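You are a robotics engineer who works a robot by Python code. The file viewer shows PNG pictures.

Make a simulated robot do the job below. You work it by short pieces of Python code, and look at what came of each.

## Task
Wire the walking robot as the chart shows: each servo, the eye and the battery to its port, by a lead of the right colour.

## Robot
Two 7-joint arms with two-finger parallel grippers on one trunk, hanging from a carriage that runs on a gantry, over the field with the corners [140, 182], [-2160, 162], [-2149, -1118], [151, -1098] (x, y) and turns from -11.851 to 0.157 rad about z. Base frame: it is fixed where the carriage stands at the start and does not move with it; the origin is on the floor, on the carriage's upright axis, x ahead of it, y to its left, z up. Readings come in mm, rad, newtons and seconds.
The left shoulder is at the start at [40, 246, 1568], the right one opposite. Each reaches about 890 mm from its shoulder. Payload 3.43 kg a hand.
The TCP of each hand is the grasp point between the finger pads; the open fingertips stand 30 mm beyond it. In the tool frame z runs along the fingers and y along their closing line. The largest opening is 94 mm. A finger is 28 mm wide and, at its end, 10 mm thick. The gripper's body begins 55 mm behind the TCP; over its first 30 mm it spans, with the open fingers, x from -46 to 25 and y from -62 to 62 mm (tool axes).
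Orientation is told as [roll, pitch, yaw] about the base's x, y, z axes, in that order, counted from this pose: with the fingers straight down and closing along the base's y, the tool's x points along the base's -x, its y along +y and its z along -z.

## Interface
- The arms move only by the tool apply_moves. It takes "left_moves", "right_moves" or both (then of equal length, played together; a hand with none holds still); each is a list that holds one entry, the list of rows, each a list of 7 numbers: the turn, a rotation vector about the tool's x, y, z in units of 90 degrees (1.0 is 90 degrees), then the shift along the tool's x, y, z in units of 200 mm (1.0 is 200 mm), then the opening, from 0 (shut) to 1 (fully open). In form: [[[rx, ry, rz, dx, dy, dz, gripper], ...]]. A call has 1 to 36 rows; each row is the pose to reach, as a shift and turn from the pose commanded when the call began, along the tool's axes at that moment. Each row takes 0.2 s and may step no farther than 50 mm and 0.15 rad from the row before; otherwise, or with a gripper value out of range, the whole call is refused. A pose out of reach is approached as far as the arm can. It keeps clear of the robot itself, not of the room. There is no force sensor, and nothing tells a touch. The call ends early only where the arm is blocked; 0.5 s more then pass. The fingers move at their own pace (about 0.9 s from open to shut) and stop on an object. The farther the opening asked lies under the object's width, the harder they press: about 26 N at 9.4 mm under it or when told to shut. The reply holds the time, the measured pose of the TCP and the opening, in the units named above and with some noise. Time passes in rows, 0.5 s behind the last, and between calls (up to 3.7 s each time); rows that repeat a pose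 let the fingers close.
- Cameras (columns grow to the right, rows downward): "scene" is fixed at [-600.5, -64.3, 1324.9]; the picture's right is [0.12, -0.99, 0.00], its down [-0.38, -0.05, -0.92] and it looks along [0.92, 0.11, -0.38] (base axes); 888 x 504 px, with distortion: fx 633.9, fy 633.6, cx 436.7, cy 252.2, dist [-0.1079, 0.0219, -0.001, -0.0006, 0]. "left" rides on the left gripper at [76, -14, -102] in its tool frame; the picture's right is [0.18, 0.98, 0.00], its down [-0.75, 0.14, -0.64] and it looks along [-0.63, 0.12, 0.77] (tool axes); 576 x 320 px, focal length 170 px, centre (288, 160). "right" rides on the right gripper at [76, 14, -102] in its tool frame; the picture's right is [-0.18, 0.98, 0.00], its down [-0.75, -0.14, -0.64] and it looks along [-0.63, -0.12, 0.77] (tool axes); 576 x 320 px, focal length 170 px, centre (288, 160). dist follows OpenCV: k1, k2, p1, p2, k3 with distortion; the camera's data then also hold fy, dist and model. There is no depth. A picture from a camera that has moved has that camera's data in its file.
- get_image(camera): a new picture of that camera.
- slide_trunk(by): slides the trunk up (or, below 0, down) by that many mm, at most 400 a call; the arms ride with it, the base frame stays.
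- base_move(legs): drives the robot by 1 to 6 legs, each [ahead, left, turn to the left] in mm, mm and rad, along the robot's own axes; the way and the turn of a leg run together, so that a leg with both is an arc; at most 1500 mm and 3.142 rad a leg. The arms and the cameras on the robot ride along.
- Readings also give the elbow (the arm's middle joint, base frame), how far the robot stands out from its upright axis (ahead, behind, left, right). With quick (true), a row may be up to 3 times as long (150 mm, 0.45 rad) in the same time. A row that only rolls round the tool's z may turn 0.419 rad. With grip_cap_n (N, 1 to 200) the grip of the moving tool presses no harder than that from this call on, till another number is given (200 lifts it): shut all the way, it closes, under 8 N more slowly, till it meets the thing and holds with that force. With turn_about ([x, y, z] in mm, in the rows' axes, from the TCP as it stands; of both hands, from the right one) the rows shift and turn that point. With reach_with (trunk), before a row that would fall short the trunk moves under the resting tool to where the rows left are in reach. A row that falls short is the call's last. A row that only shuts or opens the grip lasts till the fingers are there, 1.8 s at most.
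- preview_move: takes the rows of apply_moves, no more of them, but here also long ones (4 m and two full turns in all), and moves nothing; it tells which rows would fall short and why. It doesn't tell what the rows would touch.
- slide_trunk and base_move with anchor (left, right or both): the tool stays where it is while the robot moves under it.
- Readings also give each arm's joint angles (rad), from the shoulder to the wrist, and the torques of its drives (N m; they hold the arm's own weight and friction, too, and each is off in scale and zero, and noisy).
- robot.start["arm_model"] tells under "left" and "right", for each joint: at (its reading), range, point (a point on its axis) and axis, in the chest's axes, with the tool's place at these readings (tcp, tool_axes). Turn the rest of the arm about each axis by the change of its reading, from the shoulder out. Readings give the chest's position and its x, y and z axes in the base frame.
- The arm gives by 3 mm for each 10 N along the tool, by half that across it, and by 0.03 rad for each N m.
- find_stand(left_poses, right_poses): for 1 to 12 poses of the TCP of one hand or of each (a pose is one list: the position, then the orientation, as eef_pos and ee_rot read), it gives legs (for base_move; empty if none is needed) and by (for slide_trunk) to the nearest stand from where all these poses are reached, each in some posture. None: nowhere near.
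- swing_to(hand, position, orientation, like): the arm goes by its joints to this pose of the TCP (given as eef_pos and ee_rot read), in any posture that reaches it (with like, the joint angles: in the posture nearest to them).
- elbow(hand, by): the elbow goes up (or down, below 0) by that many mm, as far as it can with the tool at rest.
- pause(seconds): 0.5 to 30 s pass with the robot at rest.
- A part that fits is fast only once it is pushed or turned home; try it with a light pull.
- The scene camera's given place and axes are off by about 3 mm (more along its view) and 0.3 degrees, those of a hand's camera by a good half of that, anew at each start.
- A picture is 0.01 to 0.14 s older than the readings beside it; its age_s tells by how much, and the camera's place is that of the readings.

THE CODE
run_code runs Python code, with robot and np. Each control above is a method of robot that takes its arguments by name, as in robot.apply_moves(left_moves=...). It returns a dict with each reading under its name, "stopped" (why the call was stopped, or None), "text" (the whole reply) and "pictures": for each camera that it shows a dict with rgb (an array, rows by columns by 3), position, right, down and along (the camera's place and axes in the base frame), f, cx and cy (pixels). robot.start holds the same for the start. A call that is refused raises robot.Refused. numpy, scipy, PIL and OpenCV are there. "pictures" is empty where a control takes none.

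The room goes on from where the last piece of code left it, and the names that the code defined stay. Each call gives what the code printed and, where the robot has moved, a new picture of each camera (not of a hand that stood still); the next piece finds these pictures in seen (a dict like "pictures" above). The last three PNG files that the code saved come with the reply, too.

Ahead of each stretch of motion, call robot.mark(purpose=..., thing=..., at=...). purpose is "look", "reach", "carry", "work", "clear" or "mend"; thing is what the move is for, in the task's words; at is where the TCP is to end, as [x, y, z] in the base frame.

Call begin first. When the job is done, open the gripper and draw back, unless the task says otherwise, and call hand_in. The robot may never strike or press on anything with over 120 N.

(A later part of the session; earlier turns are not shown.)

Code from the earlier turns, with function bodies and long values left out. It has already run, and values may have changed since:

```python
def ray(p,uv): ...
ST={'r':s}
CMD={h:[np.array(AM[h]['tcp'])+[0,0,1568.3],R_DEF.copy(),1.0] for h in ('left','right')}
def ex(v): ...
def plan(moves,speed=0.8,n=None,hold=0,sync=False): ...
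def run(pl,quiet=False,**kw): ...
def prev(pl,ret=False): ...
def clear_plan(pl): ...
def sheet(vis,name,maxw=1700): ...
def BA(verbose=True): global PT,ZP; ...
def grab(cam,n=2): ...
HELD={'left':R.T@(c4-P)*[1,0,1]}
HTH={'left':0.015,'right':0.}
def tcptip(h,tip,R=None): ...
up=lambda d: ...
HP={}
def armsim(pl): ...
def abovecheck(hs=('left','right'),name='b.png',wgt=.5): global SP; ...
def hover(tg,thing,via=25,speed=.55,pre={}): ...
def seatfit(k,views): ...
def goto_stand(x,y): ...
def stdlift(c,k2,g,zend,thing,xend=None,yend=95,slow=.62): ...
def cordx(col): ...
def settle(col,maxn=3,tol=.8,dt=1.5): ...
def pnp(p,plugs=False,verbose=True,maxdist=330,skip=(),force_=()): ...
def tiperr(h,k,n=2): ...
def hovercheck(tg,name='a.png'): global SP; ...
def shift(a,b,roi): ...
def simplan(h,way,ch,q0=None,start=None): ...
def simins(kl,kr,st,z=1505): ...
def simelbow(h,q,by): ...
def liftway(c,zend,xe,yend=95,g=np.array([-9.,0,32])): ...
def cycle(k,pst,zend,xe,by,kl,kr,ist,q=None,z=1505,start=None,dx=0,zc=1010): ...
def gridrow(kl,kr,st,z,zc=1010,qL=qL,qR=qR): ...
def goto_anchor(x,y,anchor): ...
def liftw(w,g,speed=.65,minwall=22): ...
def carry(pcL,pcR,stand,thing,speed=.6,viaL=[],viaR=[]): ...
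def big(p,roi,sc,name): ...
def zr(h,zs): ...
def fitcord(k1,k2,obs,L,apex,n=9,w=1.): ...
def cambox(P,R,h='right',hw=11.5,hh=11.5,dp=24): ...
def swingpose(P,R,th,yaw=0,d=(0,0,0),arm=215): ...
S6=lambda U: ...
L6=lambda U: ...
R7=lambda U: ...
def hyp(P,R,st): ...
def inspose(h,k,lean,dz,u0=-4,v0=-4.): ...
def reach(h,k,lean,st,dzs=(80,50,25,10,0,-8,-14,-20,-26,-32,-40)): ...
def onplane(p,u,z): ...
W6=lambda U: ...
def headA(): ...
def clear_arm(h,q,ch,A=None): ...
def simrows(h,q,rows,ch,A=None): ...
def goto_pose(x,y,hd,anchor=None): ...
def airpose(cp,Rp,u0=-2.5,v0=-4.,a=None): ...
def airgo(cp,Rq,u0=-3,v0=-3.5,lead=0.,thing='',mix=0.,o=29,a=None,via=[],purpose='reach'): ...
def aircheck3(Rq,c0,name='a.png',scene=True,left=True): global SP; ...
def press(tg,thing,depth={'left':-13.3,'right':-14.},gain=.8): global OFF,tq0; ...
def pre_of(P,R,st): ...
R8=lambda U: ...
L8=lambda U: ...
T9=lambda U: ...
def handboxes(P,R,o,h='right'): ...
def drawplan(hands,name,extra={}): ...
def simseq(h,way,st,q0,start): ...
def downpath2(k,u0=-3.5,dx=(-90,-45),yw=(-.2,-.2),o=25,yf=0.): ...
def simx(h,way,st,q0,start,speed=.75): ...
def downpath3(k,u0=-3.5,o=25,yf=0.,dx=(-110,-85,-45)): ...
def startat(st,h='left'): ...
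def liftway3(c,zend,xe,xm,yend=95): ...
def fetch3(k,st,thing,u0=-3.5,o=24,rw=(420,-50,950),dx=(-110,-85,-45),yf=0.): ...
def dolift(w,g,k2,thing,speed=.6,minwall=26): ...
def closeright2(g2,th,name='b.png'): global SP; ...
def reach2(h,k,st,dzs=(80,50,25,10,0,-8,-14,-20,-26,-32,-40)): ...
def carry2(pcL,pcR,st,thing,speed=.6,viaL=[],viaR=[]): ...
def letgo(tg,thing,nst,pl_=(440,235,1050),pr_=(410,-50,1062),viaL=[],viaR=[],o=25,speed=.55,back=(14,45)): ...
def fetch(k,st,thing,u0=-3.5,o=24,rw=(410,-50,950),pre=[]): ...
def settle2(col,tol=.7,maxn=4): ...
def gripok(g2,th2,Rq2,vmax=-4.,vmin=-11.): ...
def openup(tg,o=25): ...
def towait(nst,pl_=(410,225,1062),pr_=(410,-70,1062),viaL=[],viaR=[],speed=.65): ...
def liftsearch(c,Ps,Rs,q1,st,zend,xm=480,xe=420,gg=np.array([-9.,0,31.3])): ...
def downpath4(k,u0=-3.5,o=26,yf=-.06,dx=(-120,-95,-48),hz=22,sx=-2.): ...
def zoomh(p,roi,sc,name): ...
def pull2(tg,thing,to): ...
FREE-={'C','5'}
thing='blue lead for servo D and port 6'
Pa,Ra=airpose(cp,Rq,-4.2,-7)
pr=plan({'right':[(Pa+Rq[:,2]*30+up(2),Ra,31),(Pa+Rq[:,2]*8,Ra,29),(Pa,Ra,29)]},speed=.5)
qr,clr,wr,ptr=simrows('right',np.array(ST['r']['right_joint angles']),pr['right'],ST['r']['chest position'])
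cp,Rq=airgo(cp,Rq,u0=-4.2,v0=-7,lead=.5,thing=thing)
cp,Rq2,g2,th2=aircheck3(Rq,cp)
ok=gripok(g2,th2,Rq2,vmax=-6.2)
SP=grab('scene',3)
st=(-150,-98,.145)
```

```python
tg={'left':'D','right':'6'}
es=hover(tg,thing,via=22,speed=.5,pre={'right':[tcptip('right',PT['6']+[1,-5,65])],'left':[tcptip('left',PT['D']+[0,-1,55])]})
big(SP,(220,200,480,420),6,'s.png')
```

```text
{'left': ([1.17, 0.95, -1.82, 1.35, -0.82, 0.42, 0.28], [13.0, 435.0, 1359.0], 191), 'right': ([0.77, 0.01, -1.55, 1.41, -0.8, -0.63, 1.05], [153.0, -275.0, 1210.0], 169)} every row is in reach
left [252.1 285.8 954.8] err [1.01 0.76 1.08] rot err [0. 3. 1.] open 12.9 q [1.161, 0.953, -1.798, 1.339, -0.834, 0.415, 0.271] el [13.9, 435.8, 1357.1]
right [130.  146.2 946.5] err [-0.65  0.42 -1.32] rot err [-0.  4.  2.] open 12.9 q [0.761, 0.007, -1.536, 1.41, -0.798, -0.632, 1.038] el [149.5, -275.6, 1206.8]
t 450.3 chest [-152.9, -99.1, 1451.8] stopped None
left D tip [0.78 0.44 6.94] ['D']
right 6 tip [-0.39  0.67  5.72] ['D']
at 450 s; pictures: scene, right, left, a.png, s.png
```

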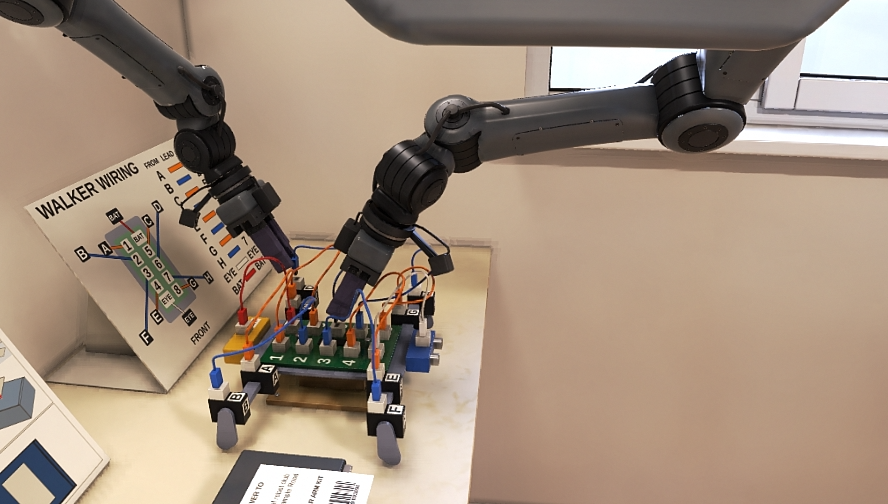

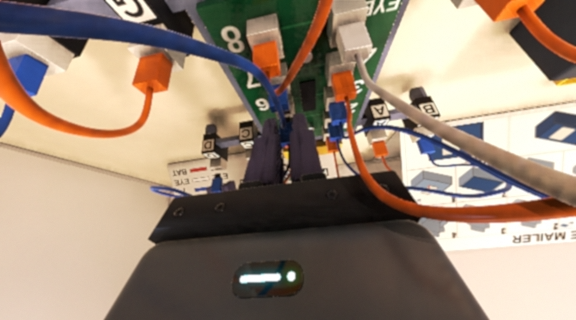

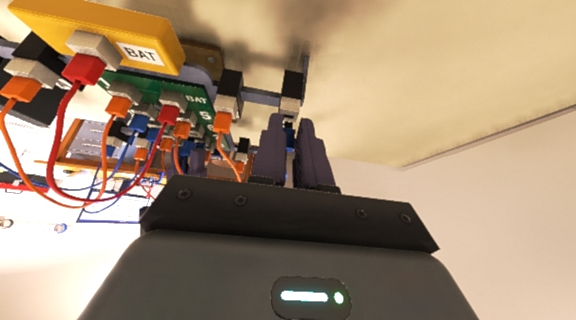

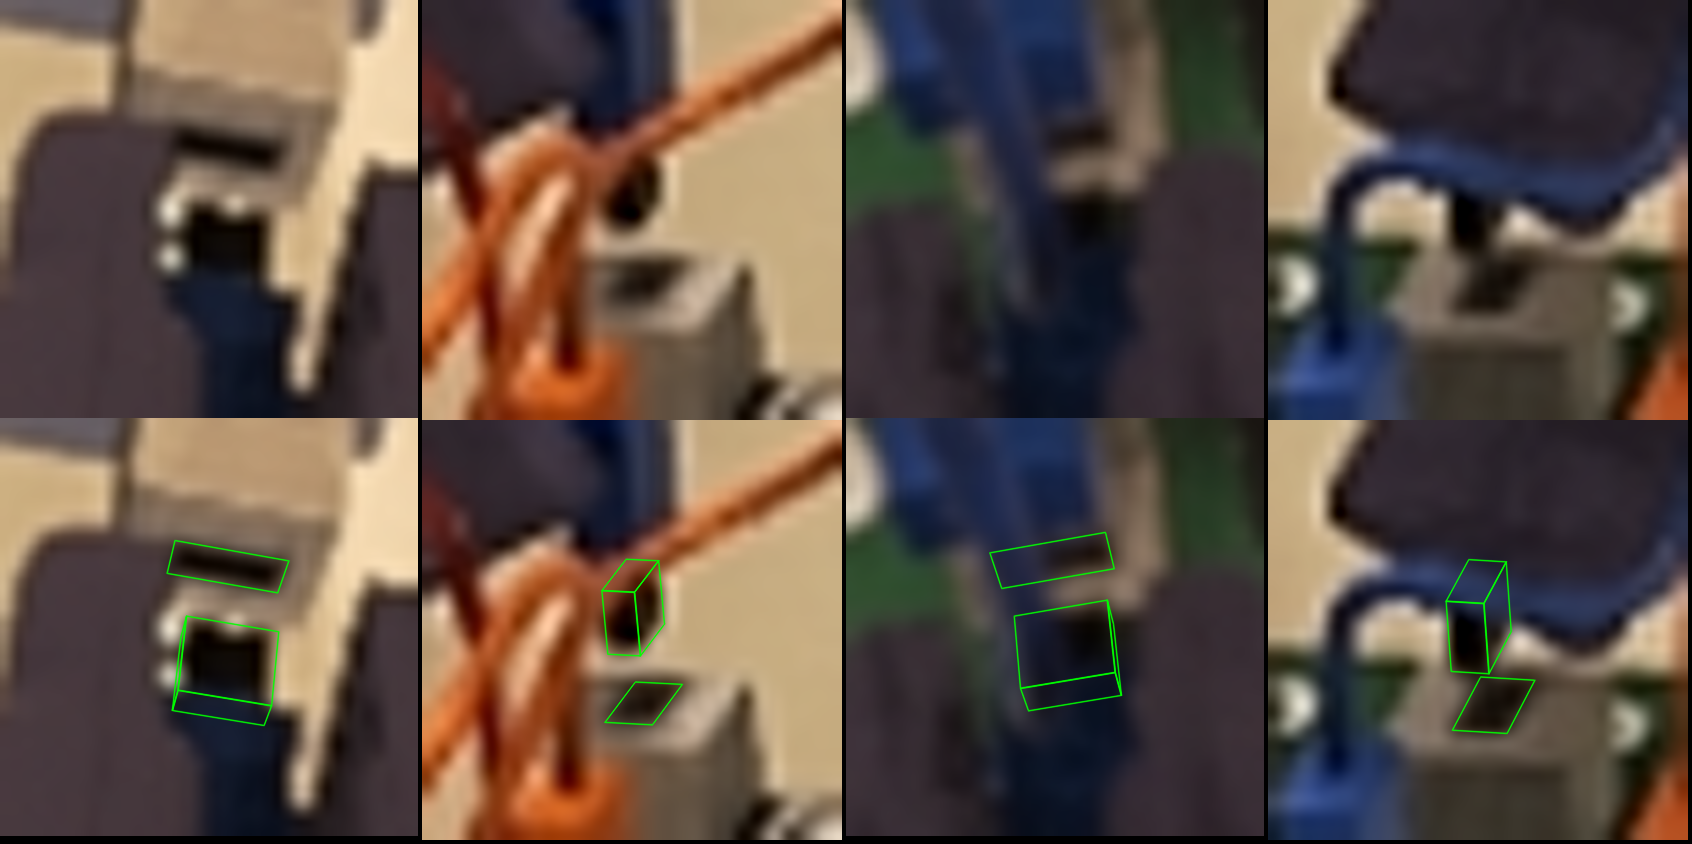

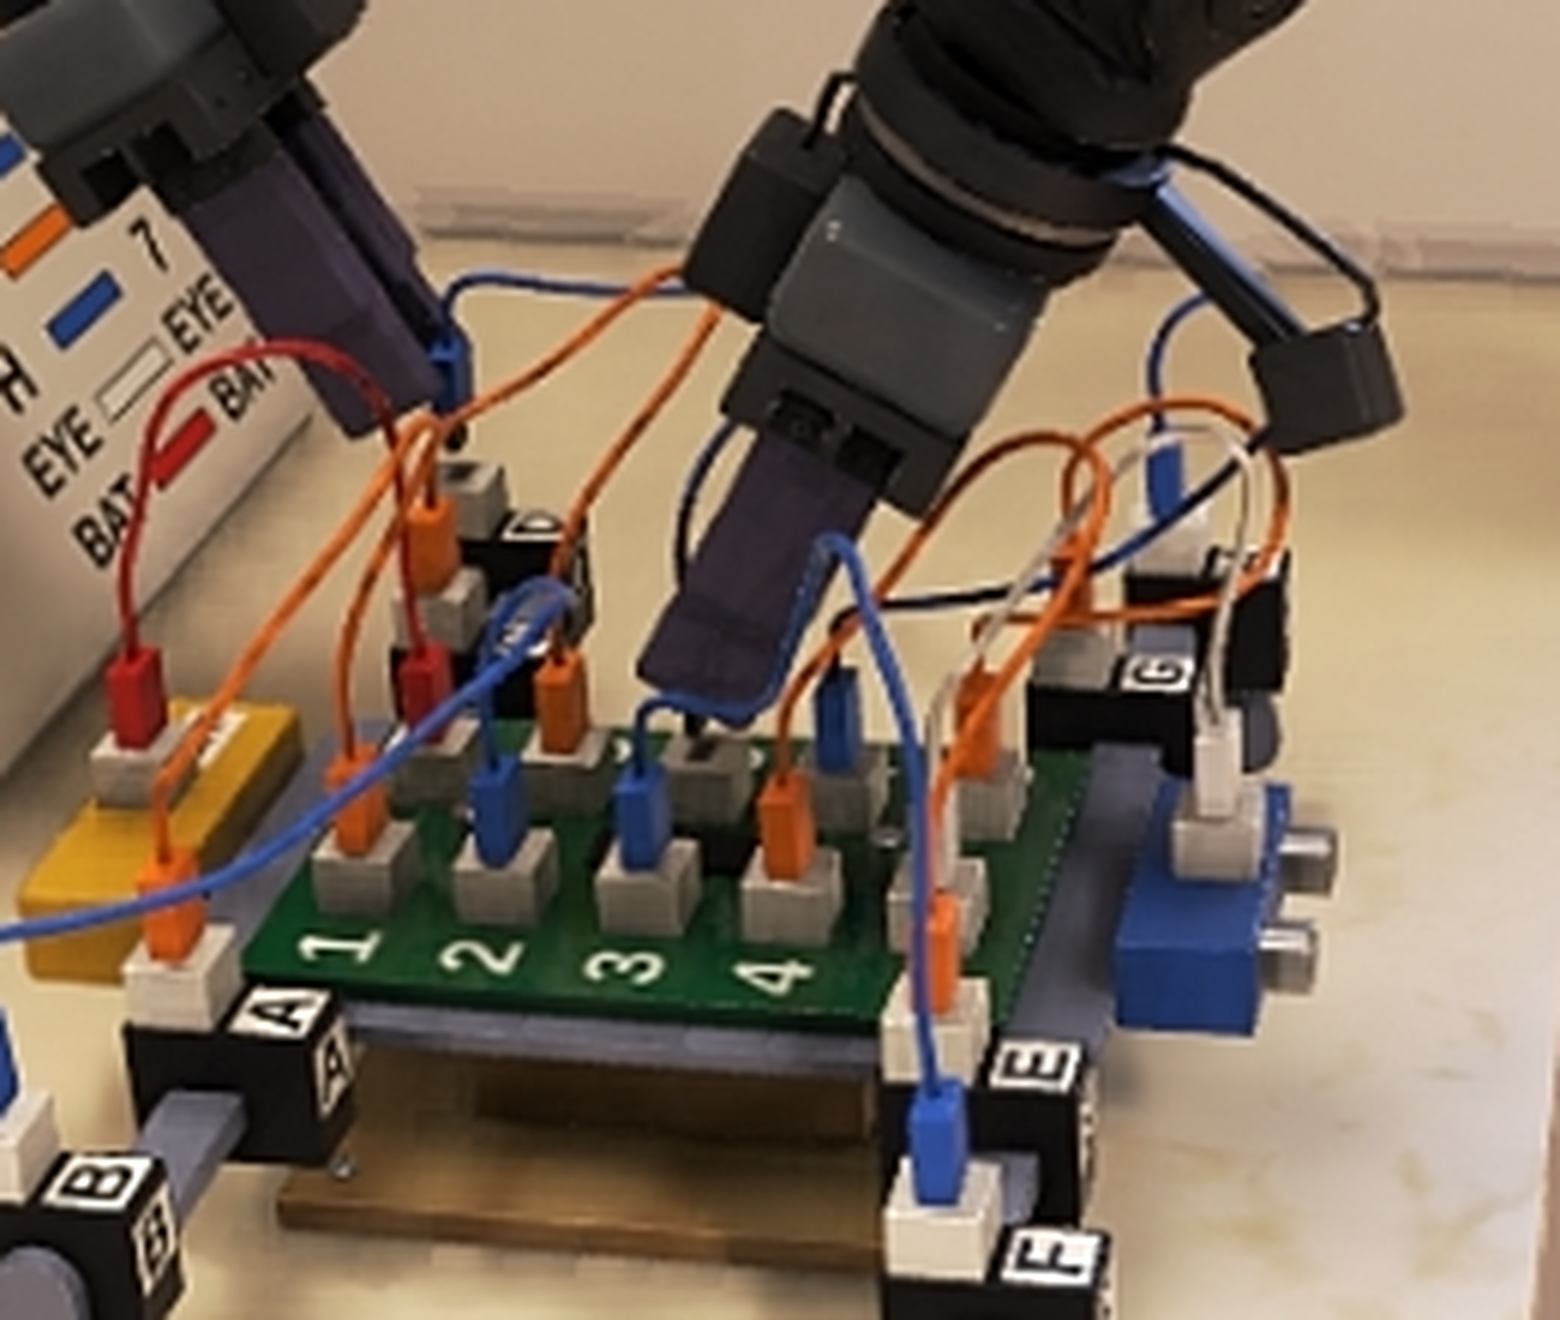

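```python
ok=press(tg,thing,gain=.9); print(ok)
big(SP,(220,200,480,420),6,'s.png')
```

```text
left D tip [0.79 0.44 6.94] ['D']
right 6 tip [-0.4   0.68  5.72] ['D']
forces {'left': array([-4.28,  1.36, 15.99]), 'right': array([-3.69, -6.14, 16.  ])}
left D tip [ 0.3  -1.27 -9.03] []
right 6 tip [ 0.41 -0.75 -8.38] []
True
at 452 s; pictures: scene, right, left, a.png, s.png
```

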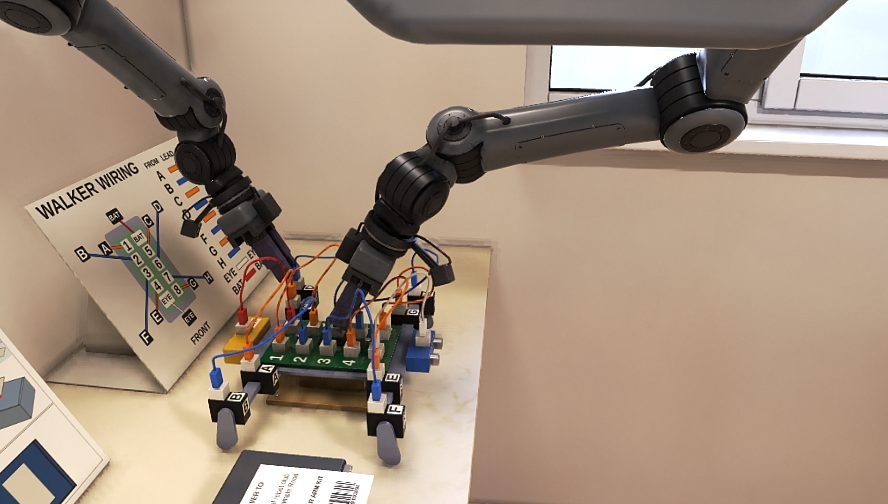

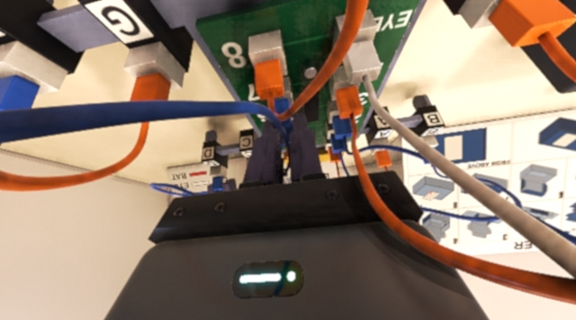

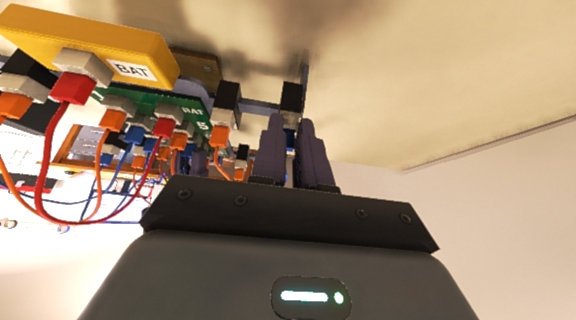

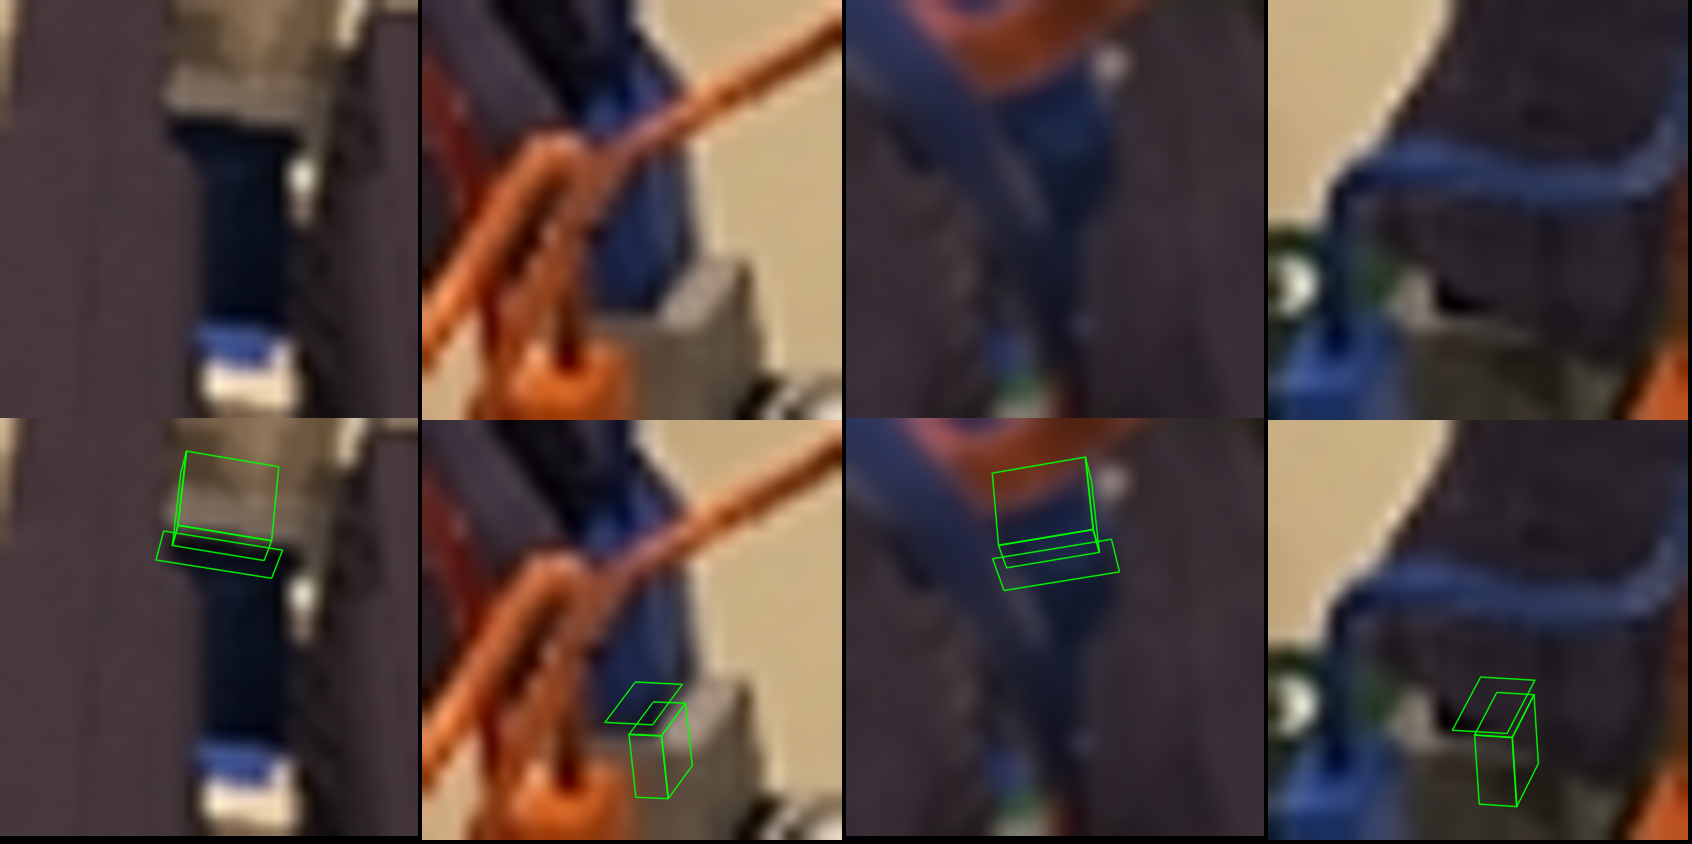

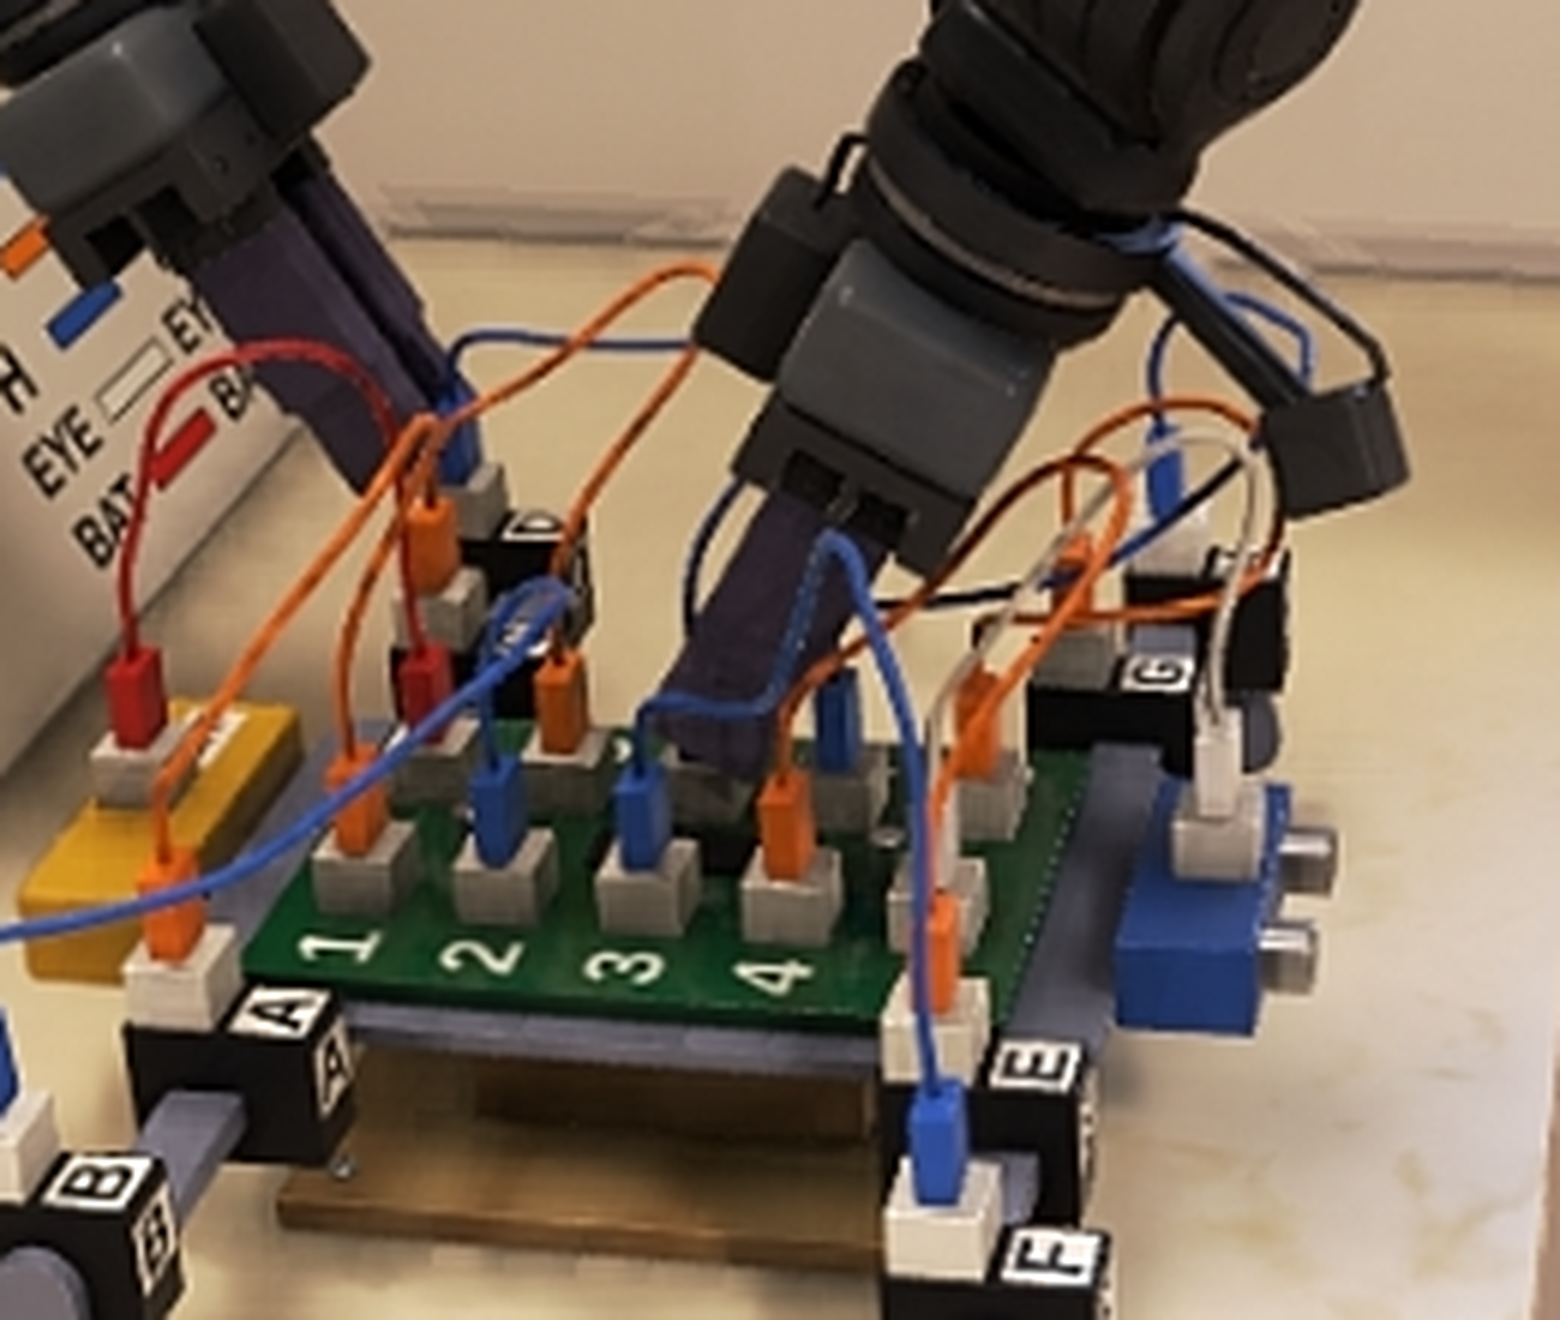

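```python
print(pull2(tg,thing,{'left':-6.7,'right':-6.1}))
es=hovercheck(tg)
```

```text
left D tip [-0.06 -0.5  -8.6 ] []
   pull force [ 2.57 -3.35 -7.12]
right 6 tip [ 0.68 -0.58 -8.29] []
   pull force [-0.08  5.01 -5.27]
True
left D tip [-0.06 -0.5  -8.6 ] []
right 6 tip [ 0.68 -0.58 -8.29] []
at 453 s; pictures: scene, a.png
```

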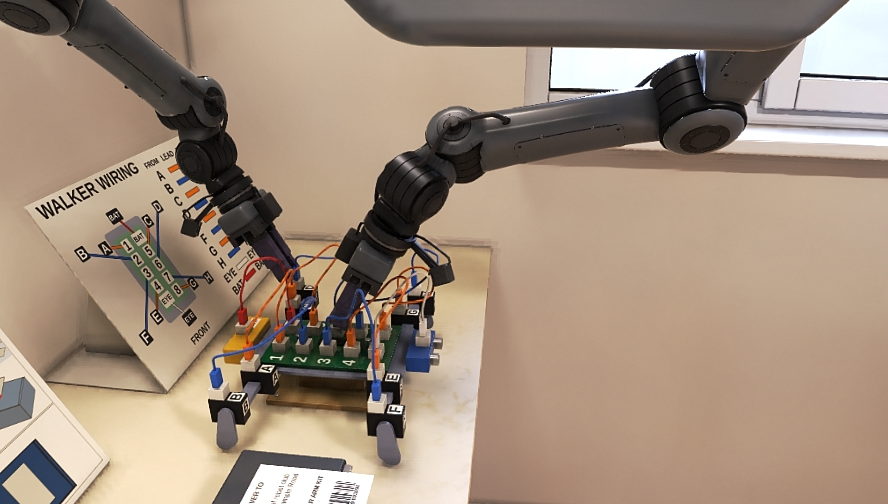

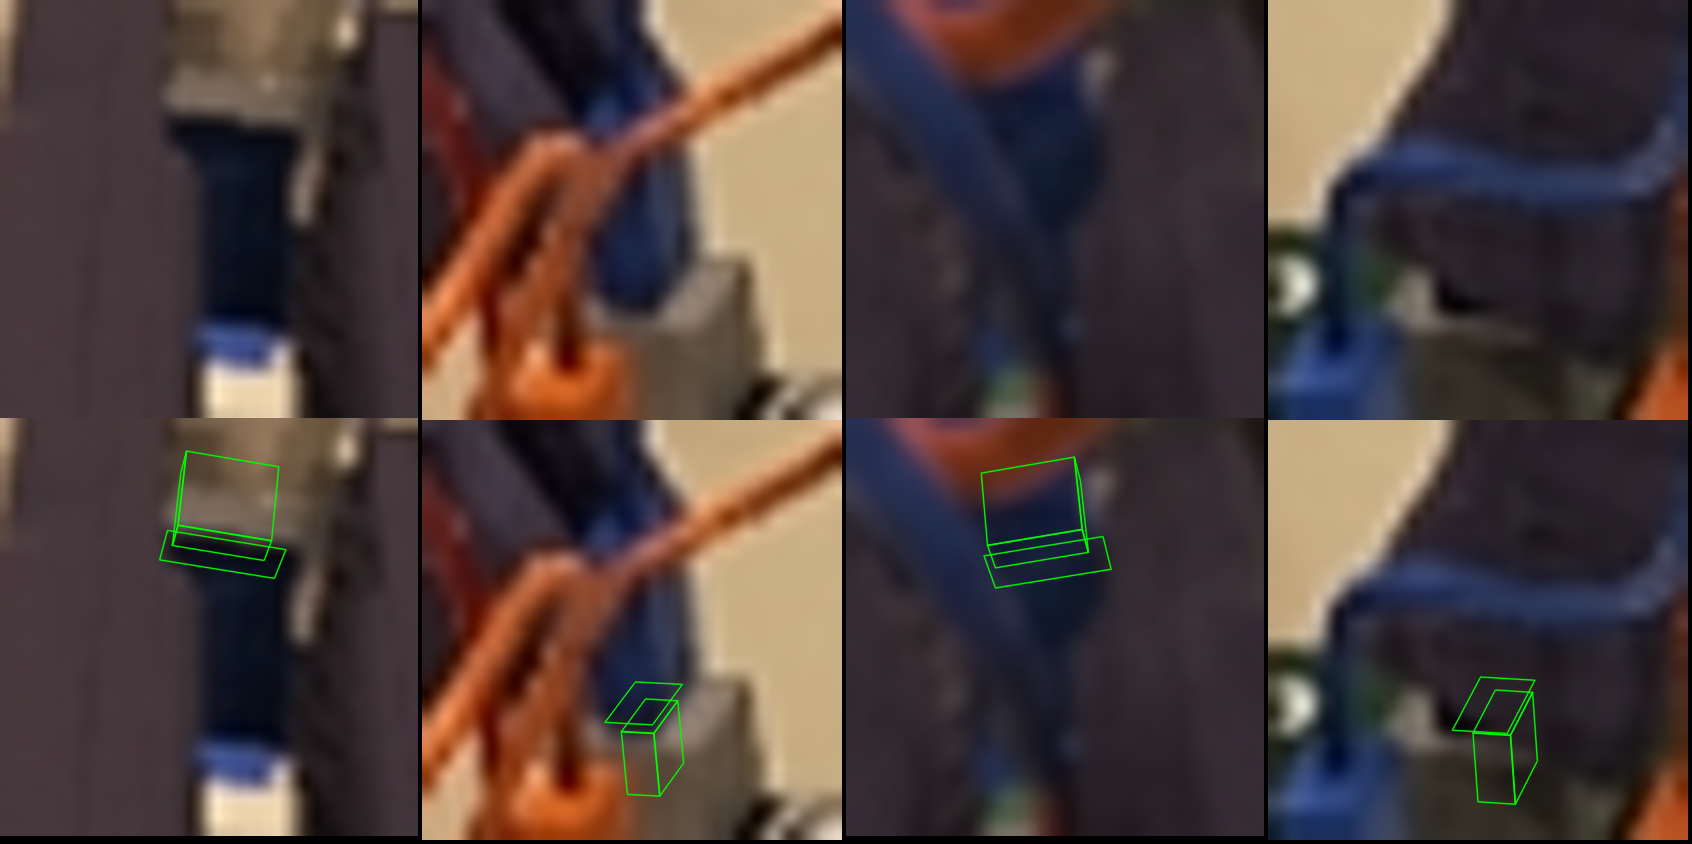

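```python
P0L=tcptip('left',PT['D']+OFF['left']+up(-9.3))
robot.mark(purpose='clear',thing=thing,at=(P0L[0]+[2,30,78]).tolist())
OFF['left']=OFF['left']+up(-.8)
r=openup(tg)
PL,RL,oL=CMD['left']; PR,RR,oR=CMD['right']
pl=plan({'left':[(PL+np.array(d,float),RL,25) for d in ((0,6,15),(1,18,44),(2,30,78))],'right':[(PR+np.array(d,float),RR,25) for d in ((0,-9,12),(0,-26,36),(0,-50,68))]},speed=.45)
t=prev(pl); cl=clear_plan(pl); ca={h:simrows(h,np.array(ST['r'][h+'_joint angles']),pl[h],ST['r']['chest position'])[1] for h in pl}; print(t,cl,ca,armsim(pl)); assert 'every row' in t and cl['left']['chart']>15 and min(ca['left'].values())>20
r=run(pl); FREE-={'D','6'}
SP=grab('scene',3); big(SP,(220,180,480,400),6,'s.png')
HP['left']=grab('left',2); HP['right']=grab('right',2)
zoomh(HP['left'],(100,0,380,200),5,'b.png'); zoomh(HP['right'],(140,0,420,200),5,'a.png')
```

```text
every row is in reach {'left': {'table': 91, 'wallx': 315, 'wally': 124, 'sill': 419, 'walker': 14, 'chart': 33}, 'right': {'table': 85, 'wallx': 437, 'wally': 417, 'sill': 383, 'walker': 0, 'chart': 237}} {'left': {'table': 200, 'wallx': 326, 'wally': 61, 'sill': 480, 'walker': 132, 'chart': 79}, 'right': {'table': 197, 'wallx': 388, 'wally': 468, 'sill': 347, 'walker': 105, 'chart': 341}} {'left': ([1.28, 1.05, -1.78, 1.42, -0.96, 0.45, 0.25], [-6.0, 452.0, 1389.0], 192), 'right': ([0.8, 0.15, -1.47, 1.7, -0.98, -0.69, 1.22], [170.0, -323.0, 1218.0], 169)}
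left [ 252.3  315.5 1016.8] err [-0.87  0.41  1.18] rot err [ 3. -5. -0.] open 25.0 q [1.288, 1.058, -1.801, 1.428, -0.946, 0.45, 0.258] el [-3.8, 449.9, 1390.6]
right [131.9  95.1 999.7] err [ 1.29 -0.75 -0.82] rot err [-5. -5. -1.] open 24.8 q [0.798, 0.157, -1.461, 1.695, -0.986, -0.691, 1.21] el [171.2, -320.9, 1219.8]
t 455.2 chest [-152.0, -99.9, 1450.9] stopped None
at 455 s; pictures: scene, right, left, s.png, b.png, a.png
```

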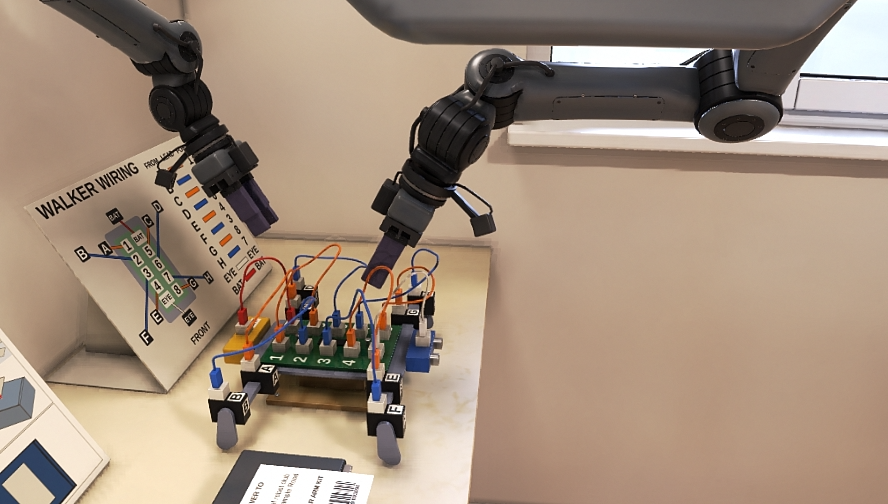

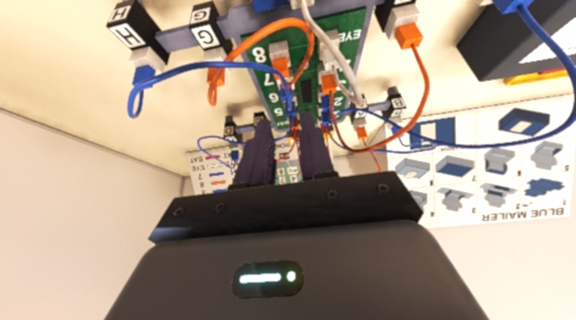

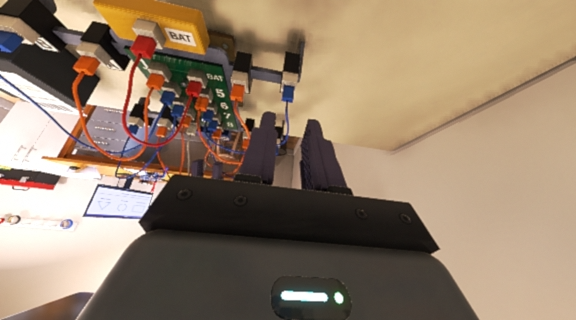

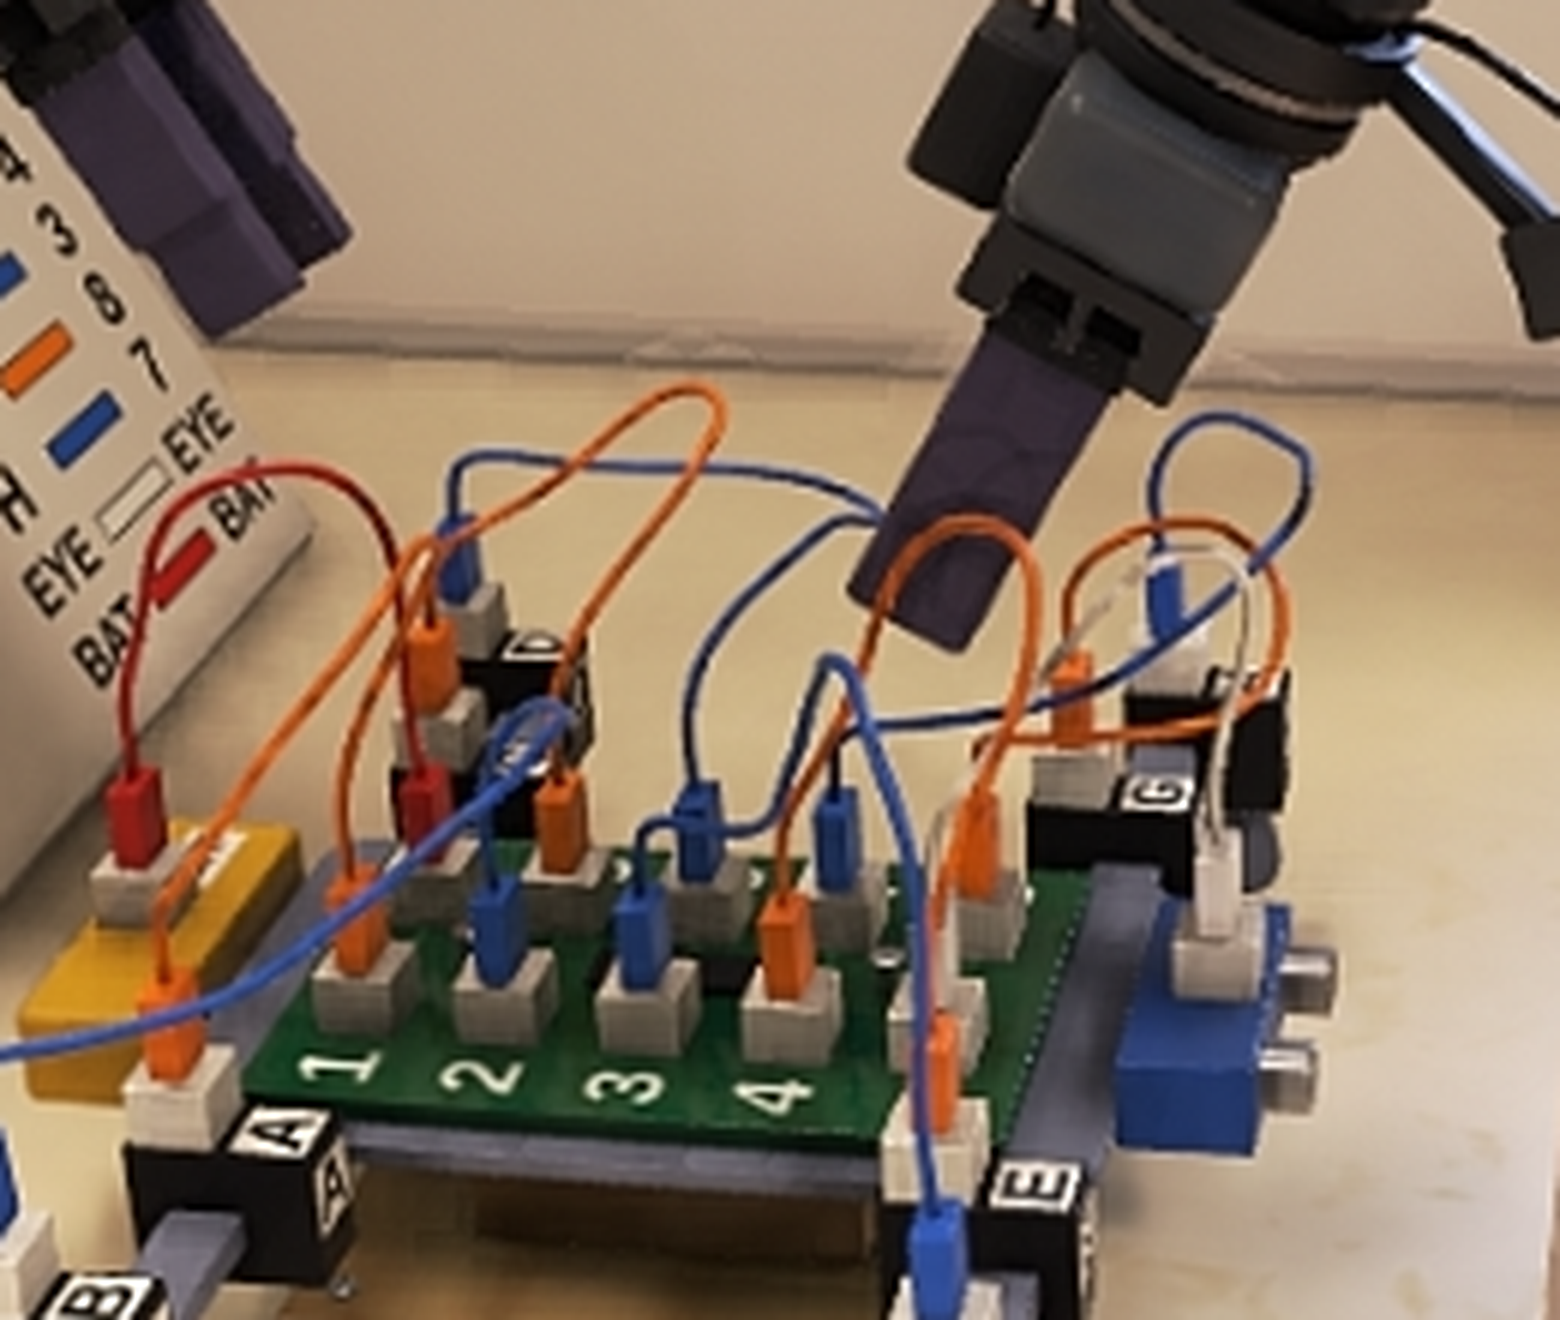

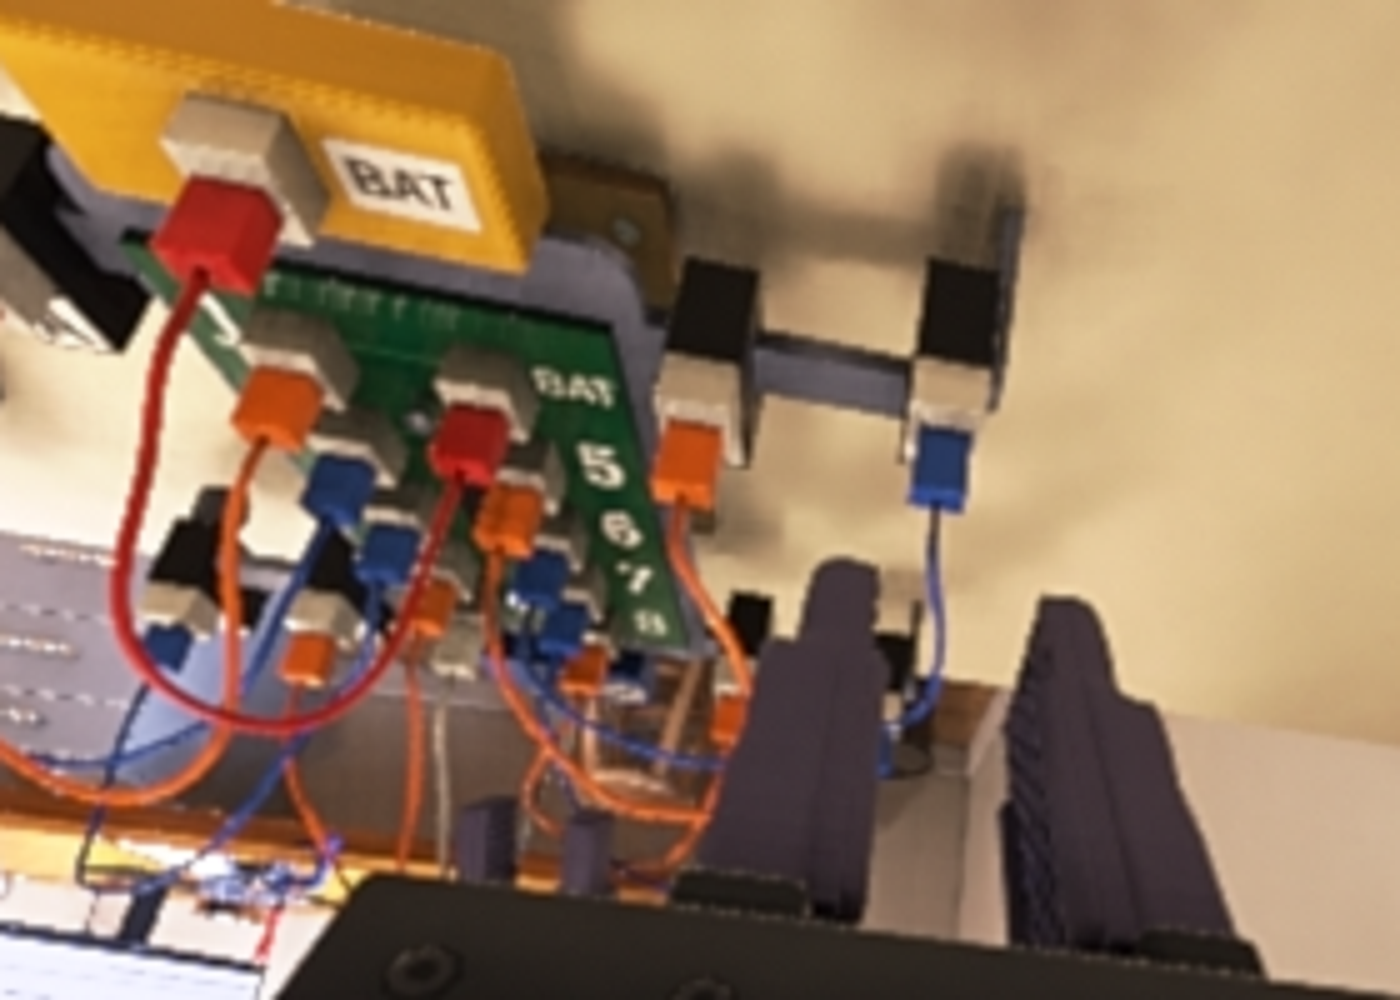

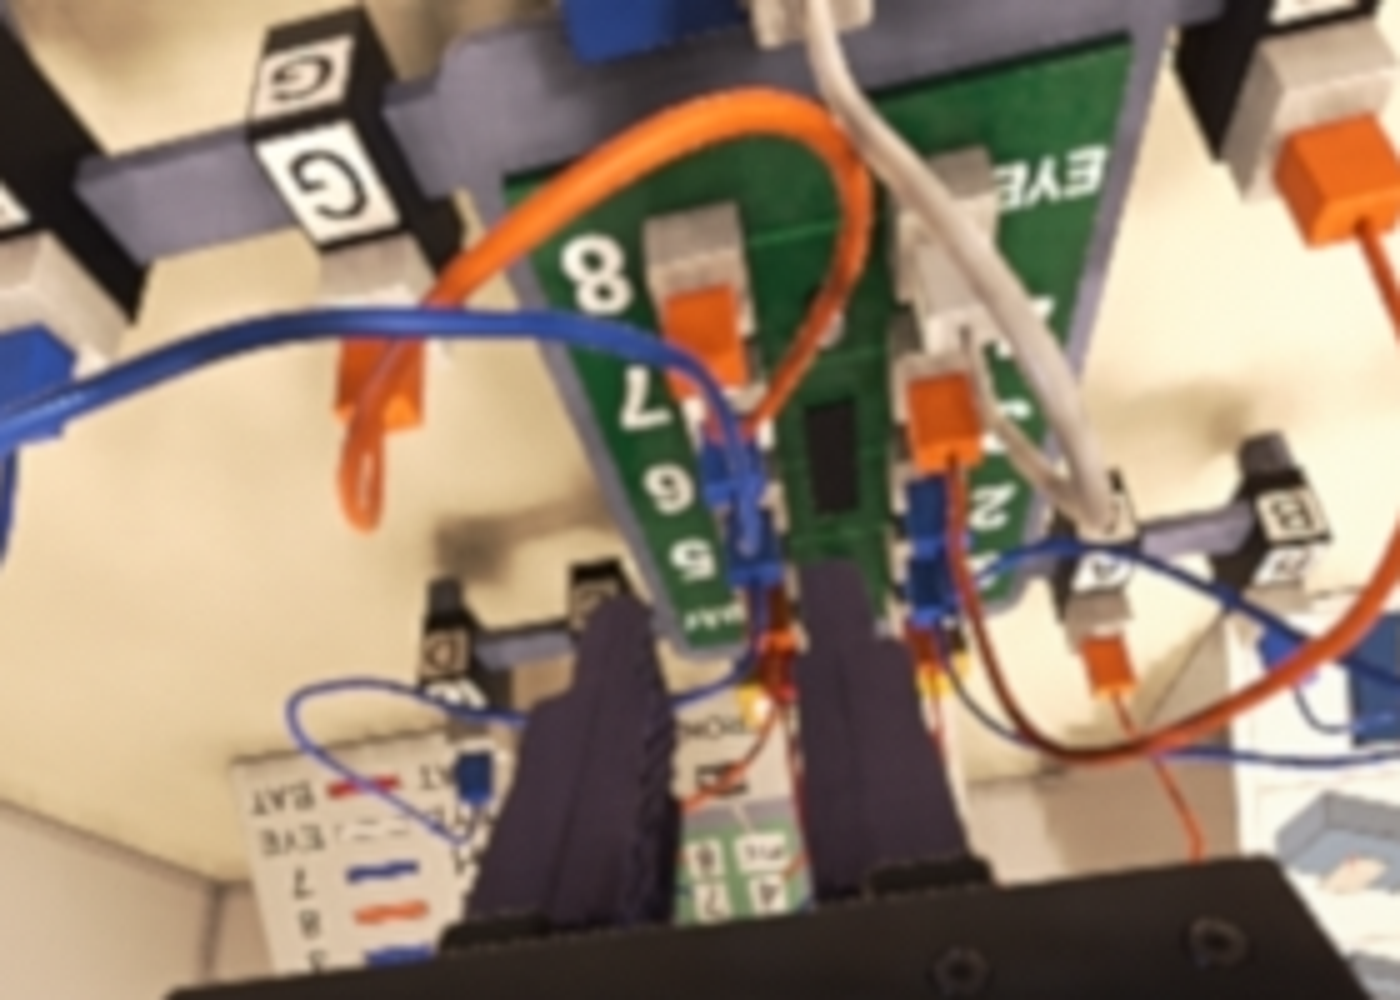

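```python
SP=grab('scene',6); HP['left']=grab('left',4); HP['right']=grab('right',4)
keys=['A','1','B','2','C','5','D','6','E','4','F','3','G','8','H','7','eye','EYE','bat','BAT']
ims=[]
for k_ in keys:
    try: v=seatfit(k_,[SP]); ims+=v
    except Exception as e: print(k_,'fit failed',e)
sheet(ims,'a.png',1800)
```

```text
A [-0.02 -0.04 -0.23 -0.   -0.02] 0.53 15.9
1 [ 0.09 -0.25 -0.65 -0.04 -0.01] 0.61 15.1
B [-0.16 -0.01  0.27 -0.02 -0.05] 0.36 12.4
2 [-0.13  0.26 -0.95 -0.01 -0.01] 0.32 9.2
C [-0.06  0.22  0.18  0.04 -0.01] 0.47 10.9
5 [ 0.11 -0.38 -0.2  -0.02 -0.03] 0.34 10.3
D [-0.05  0.1  -0.07  0.02 -0.03] 0.57 15.5
6 [ 0.07 -0.34 -0.23 -0.03 -0.01] 0.42 12.6
E [-0.   -0.08  0.48 -0.11 -0.03] 0.63 15.5
4 [ 0.03 -0.13  0.02 -0.03 -0.02] 0.42 11.1
F [ 0.1  -0.24  0.18 -0.03 -0.04] 0.48 12.3
3 [ 0.07 -0.22 -0.32 -0.01  0.01] 0.36 9.5
G [-0.01  0.08 -0.6   0.01 -0.03] 0.7 15.6
8 [0.02 0.06 1.97 0.04 0.01] 0.41 10.4
H [-0.02  0.15 -0.97 -0.06  0.04] 0.61 15.0
7 [-0.1  -0.33 -0.29 -0.03  0.01] 0.38 10.9
eye [ 0.01 -0.65  1.4  -0.06 -0.08] 0.55 14.2
EYE [-0.07  0.35  0.02  0.02 -0.  ] 0.69 15.1
bat [ 0.15 -0.27 -0.09  0.02 -0.01] 0.26 8.7
BAT [ 0.02 -0.11 -0.2   0.02 -0.03] 0.57 14.7
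at 455 s; pictures: a.png
```

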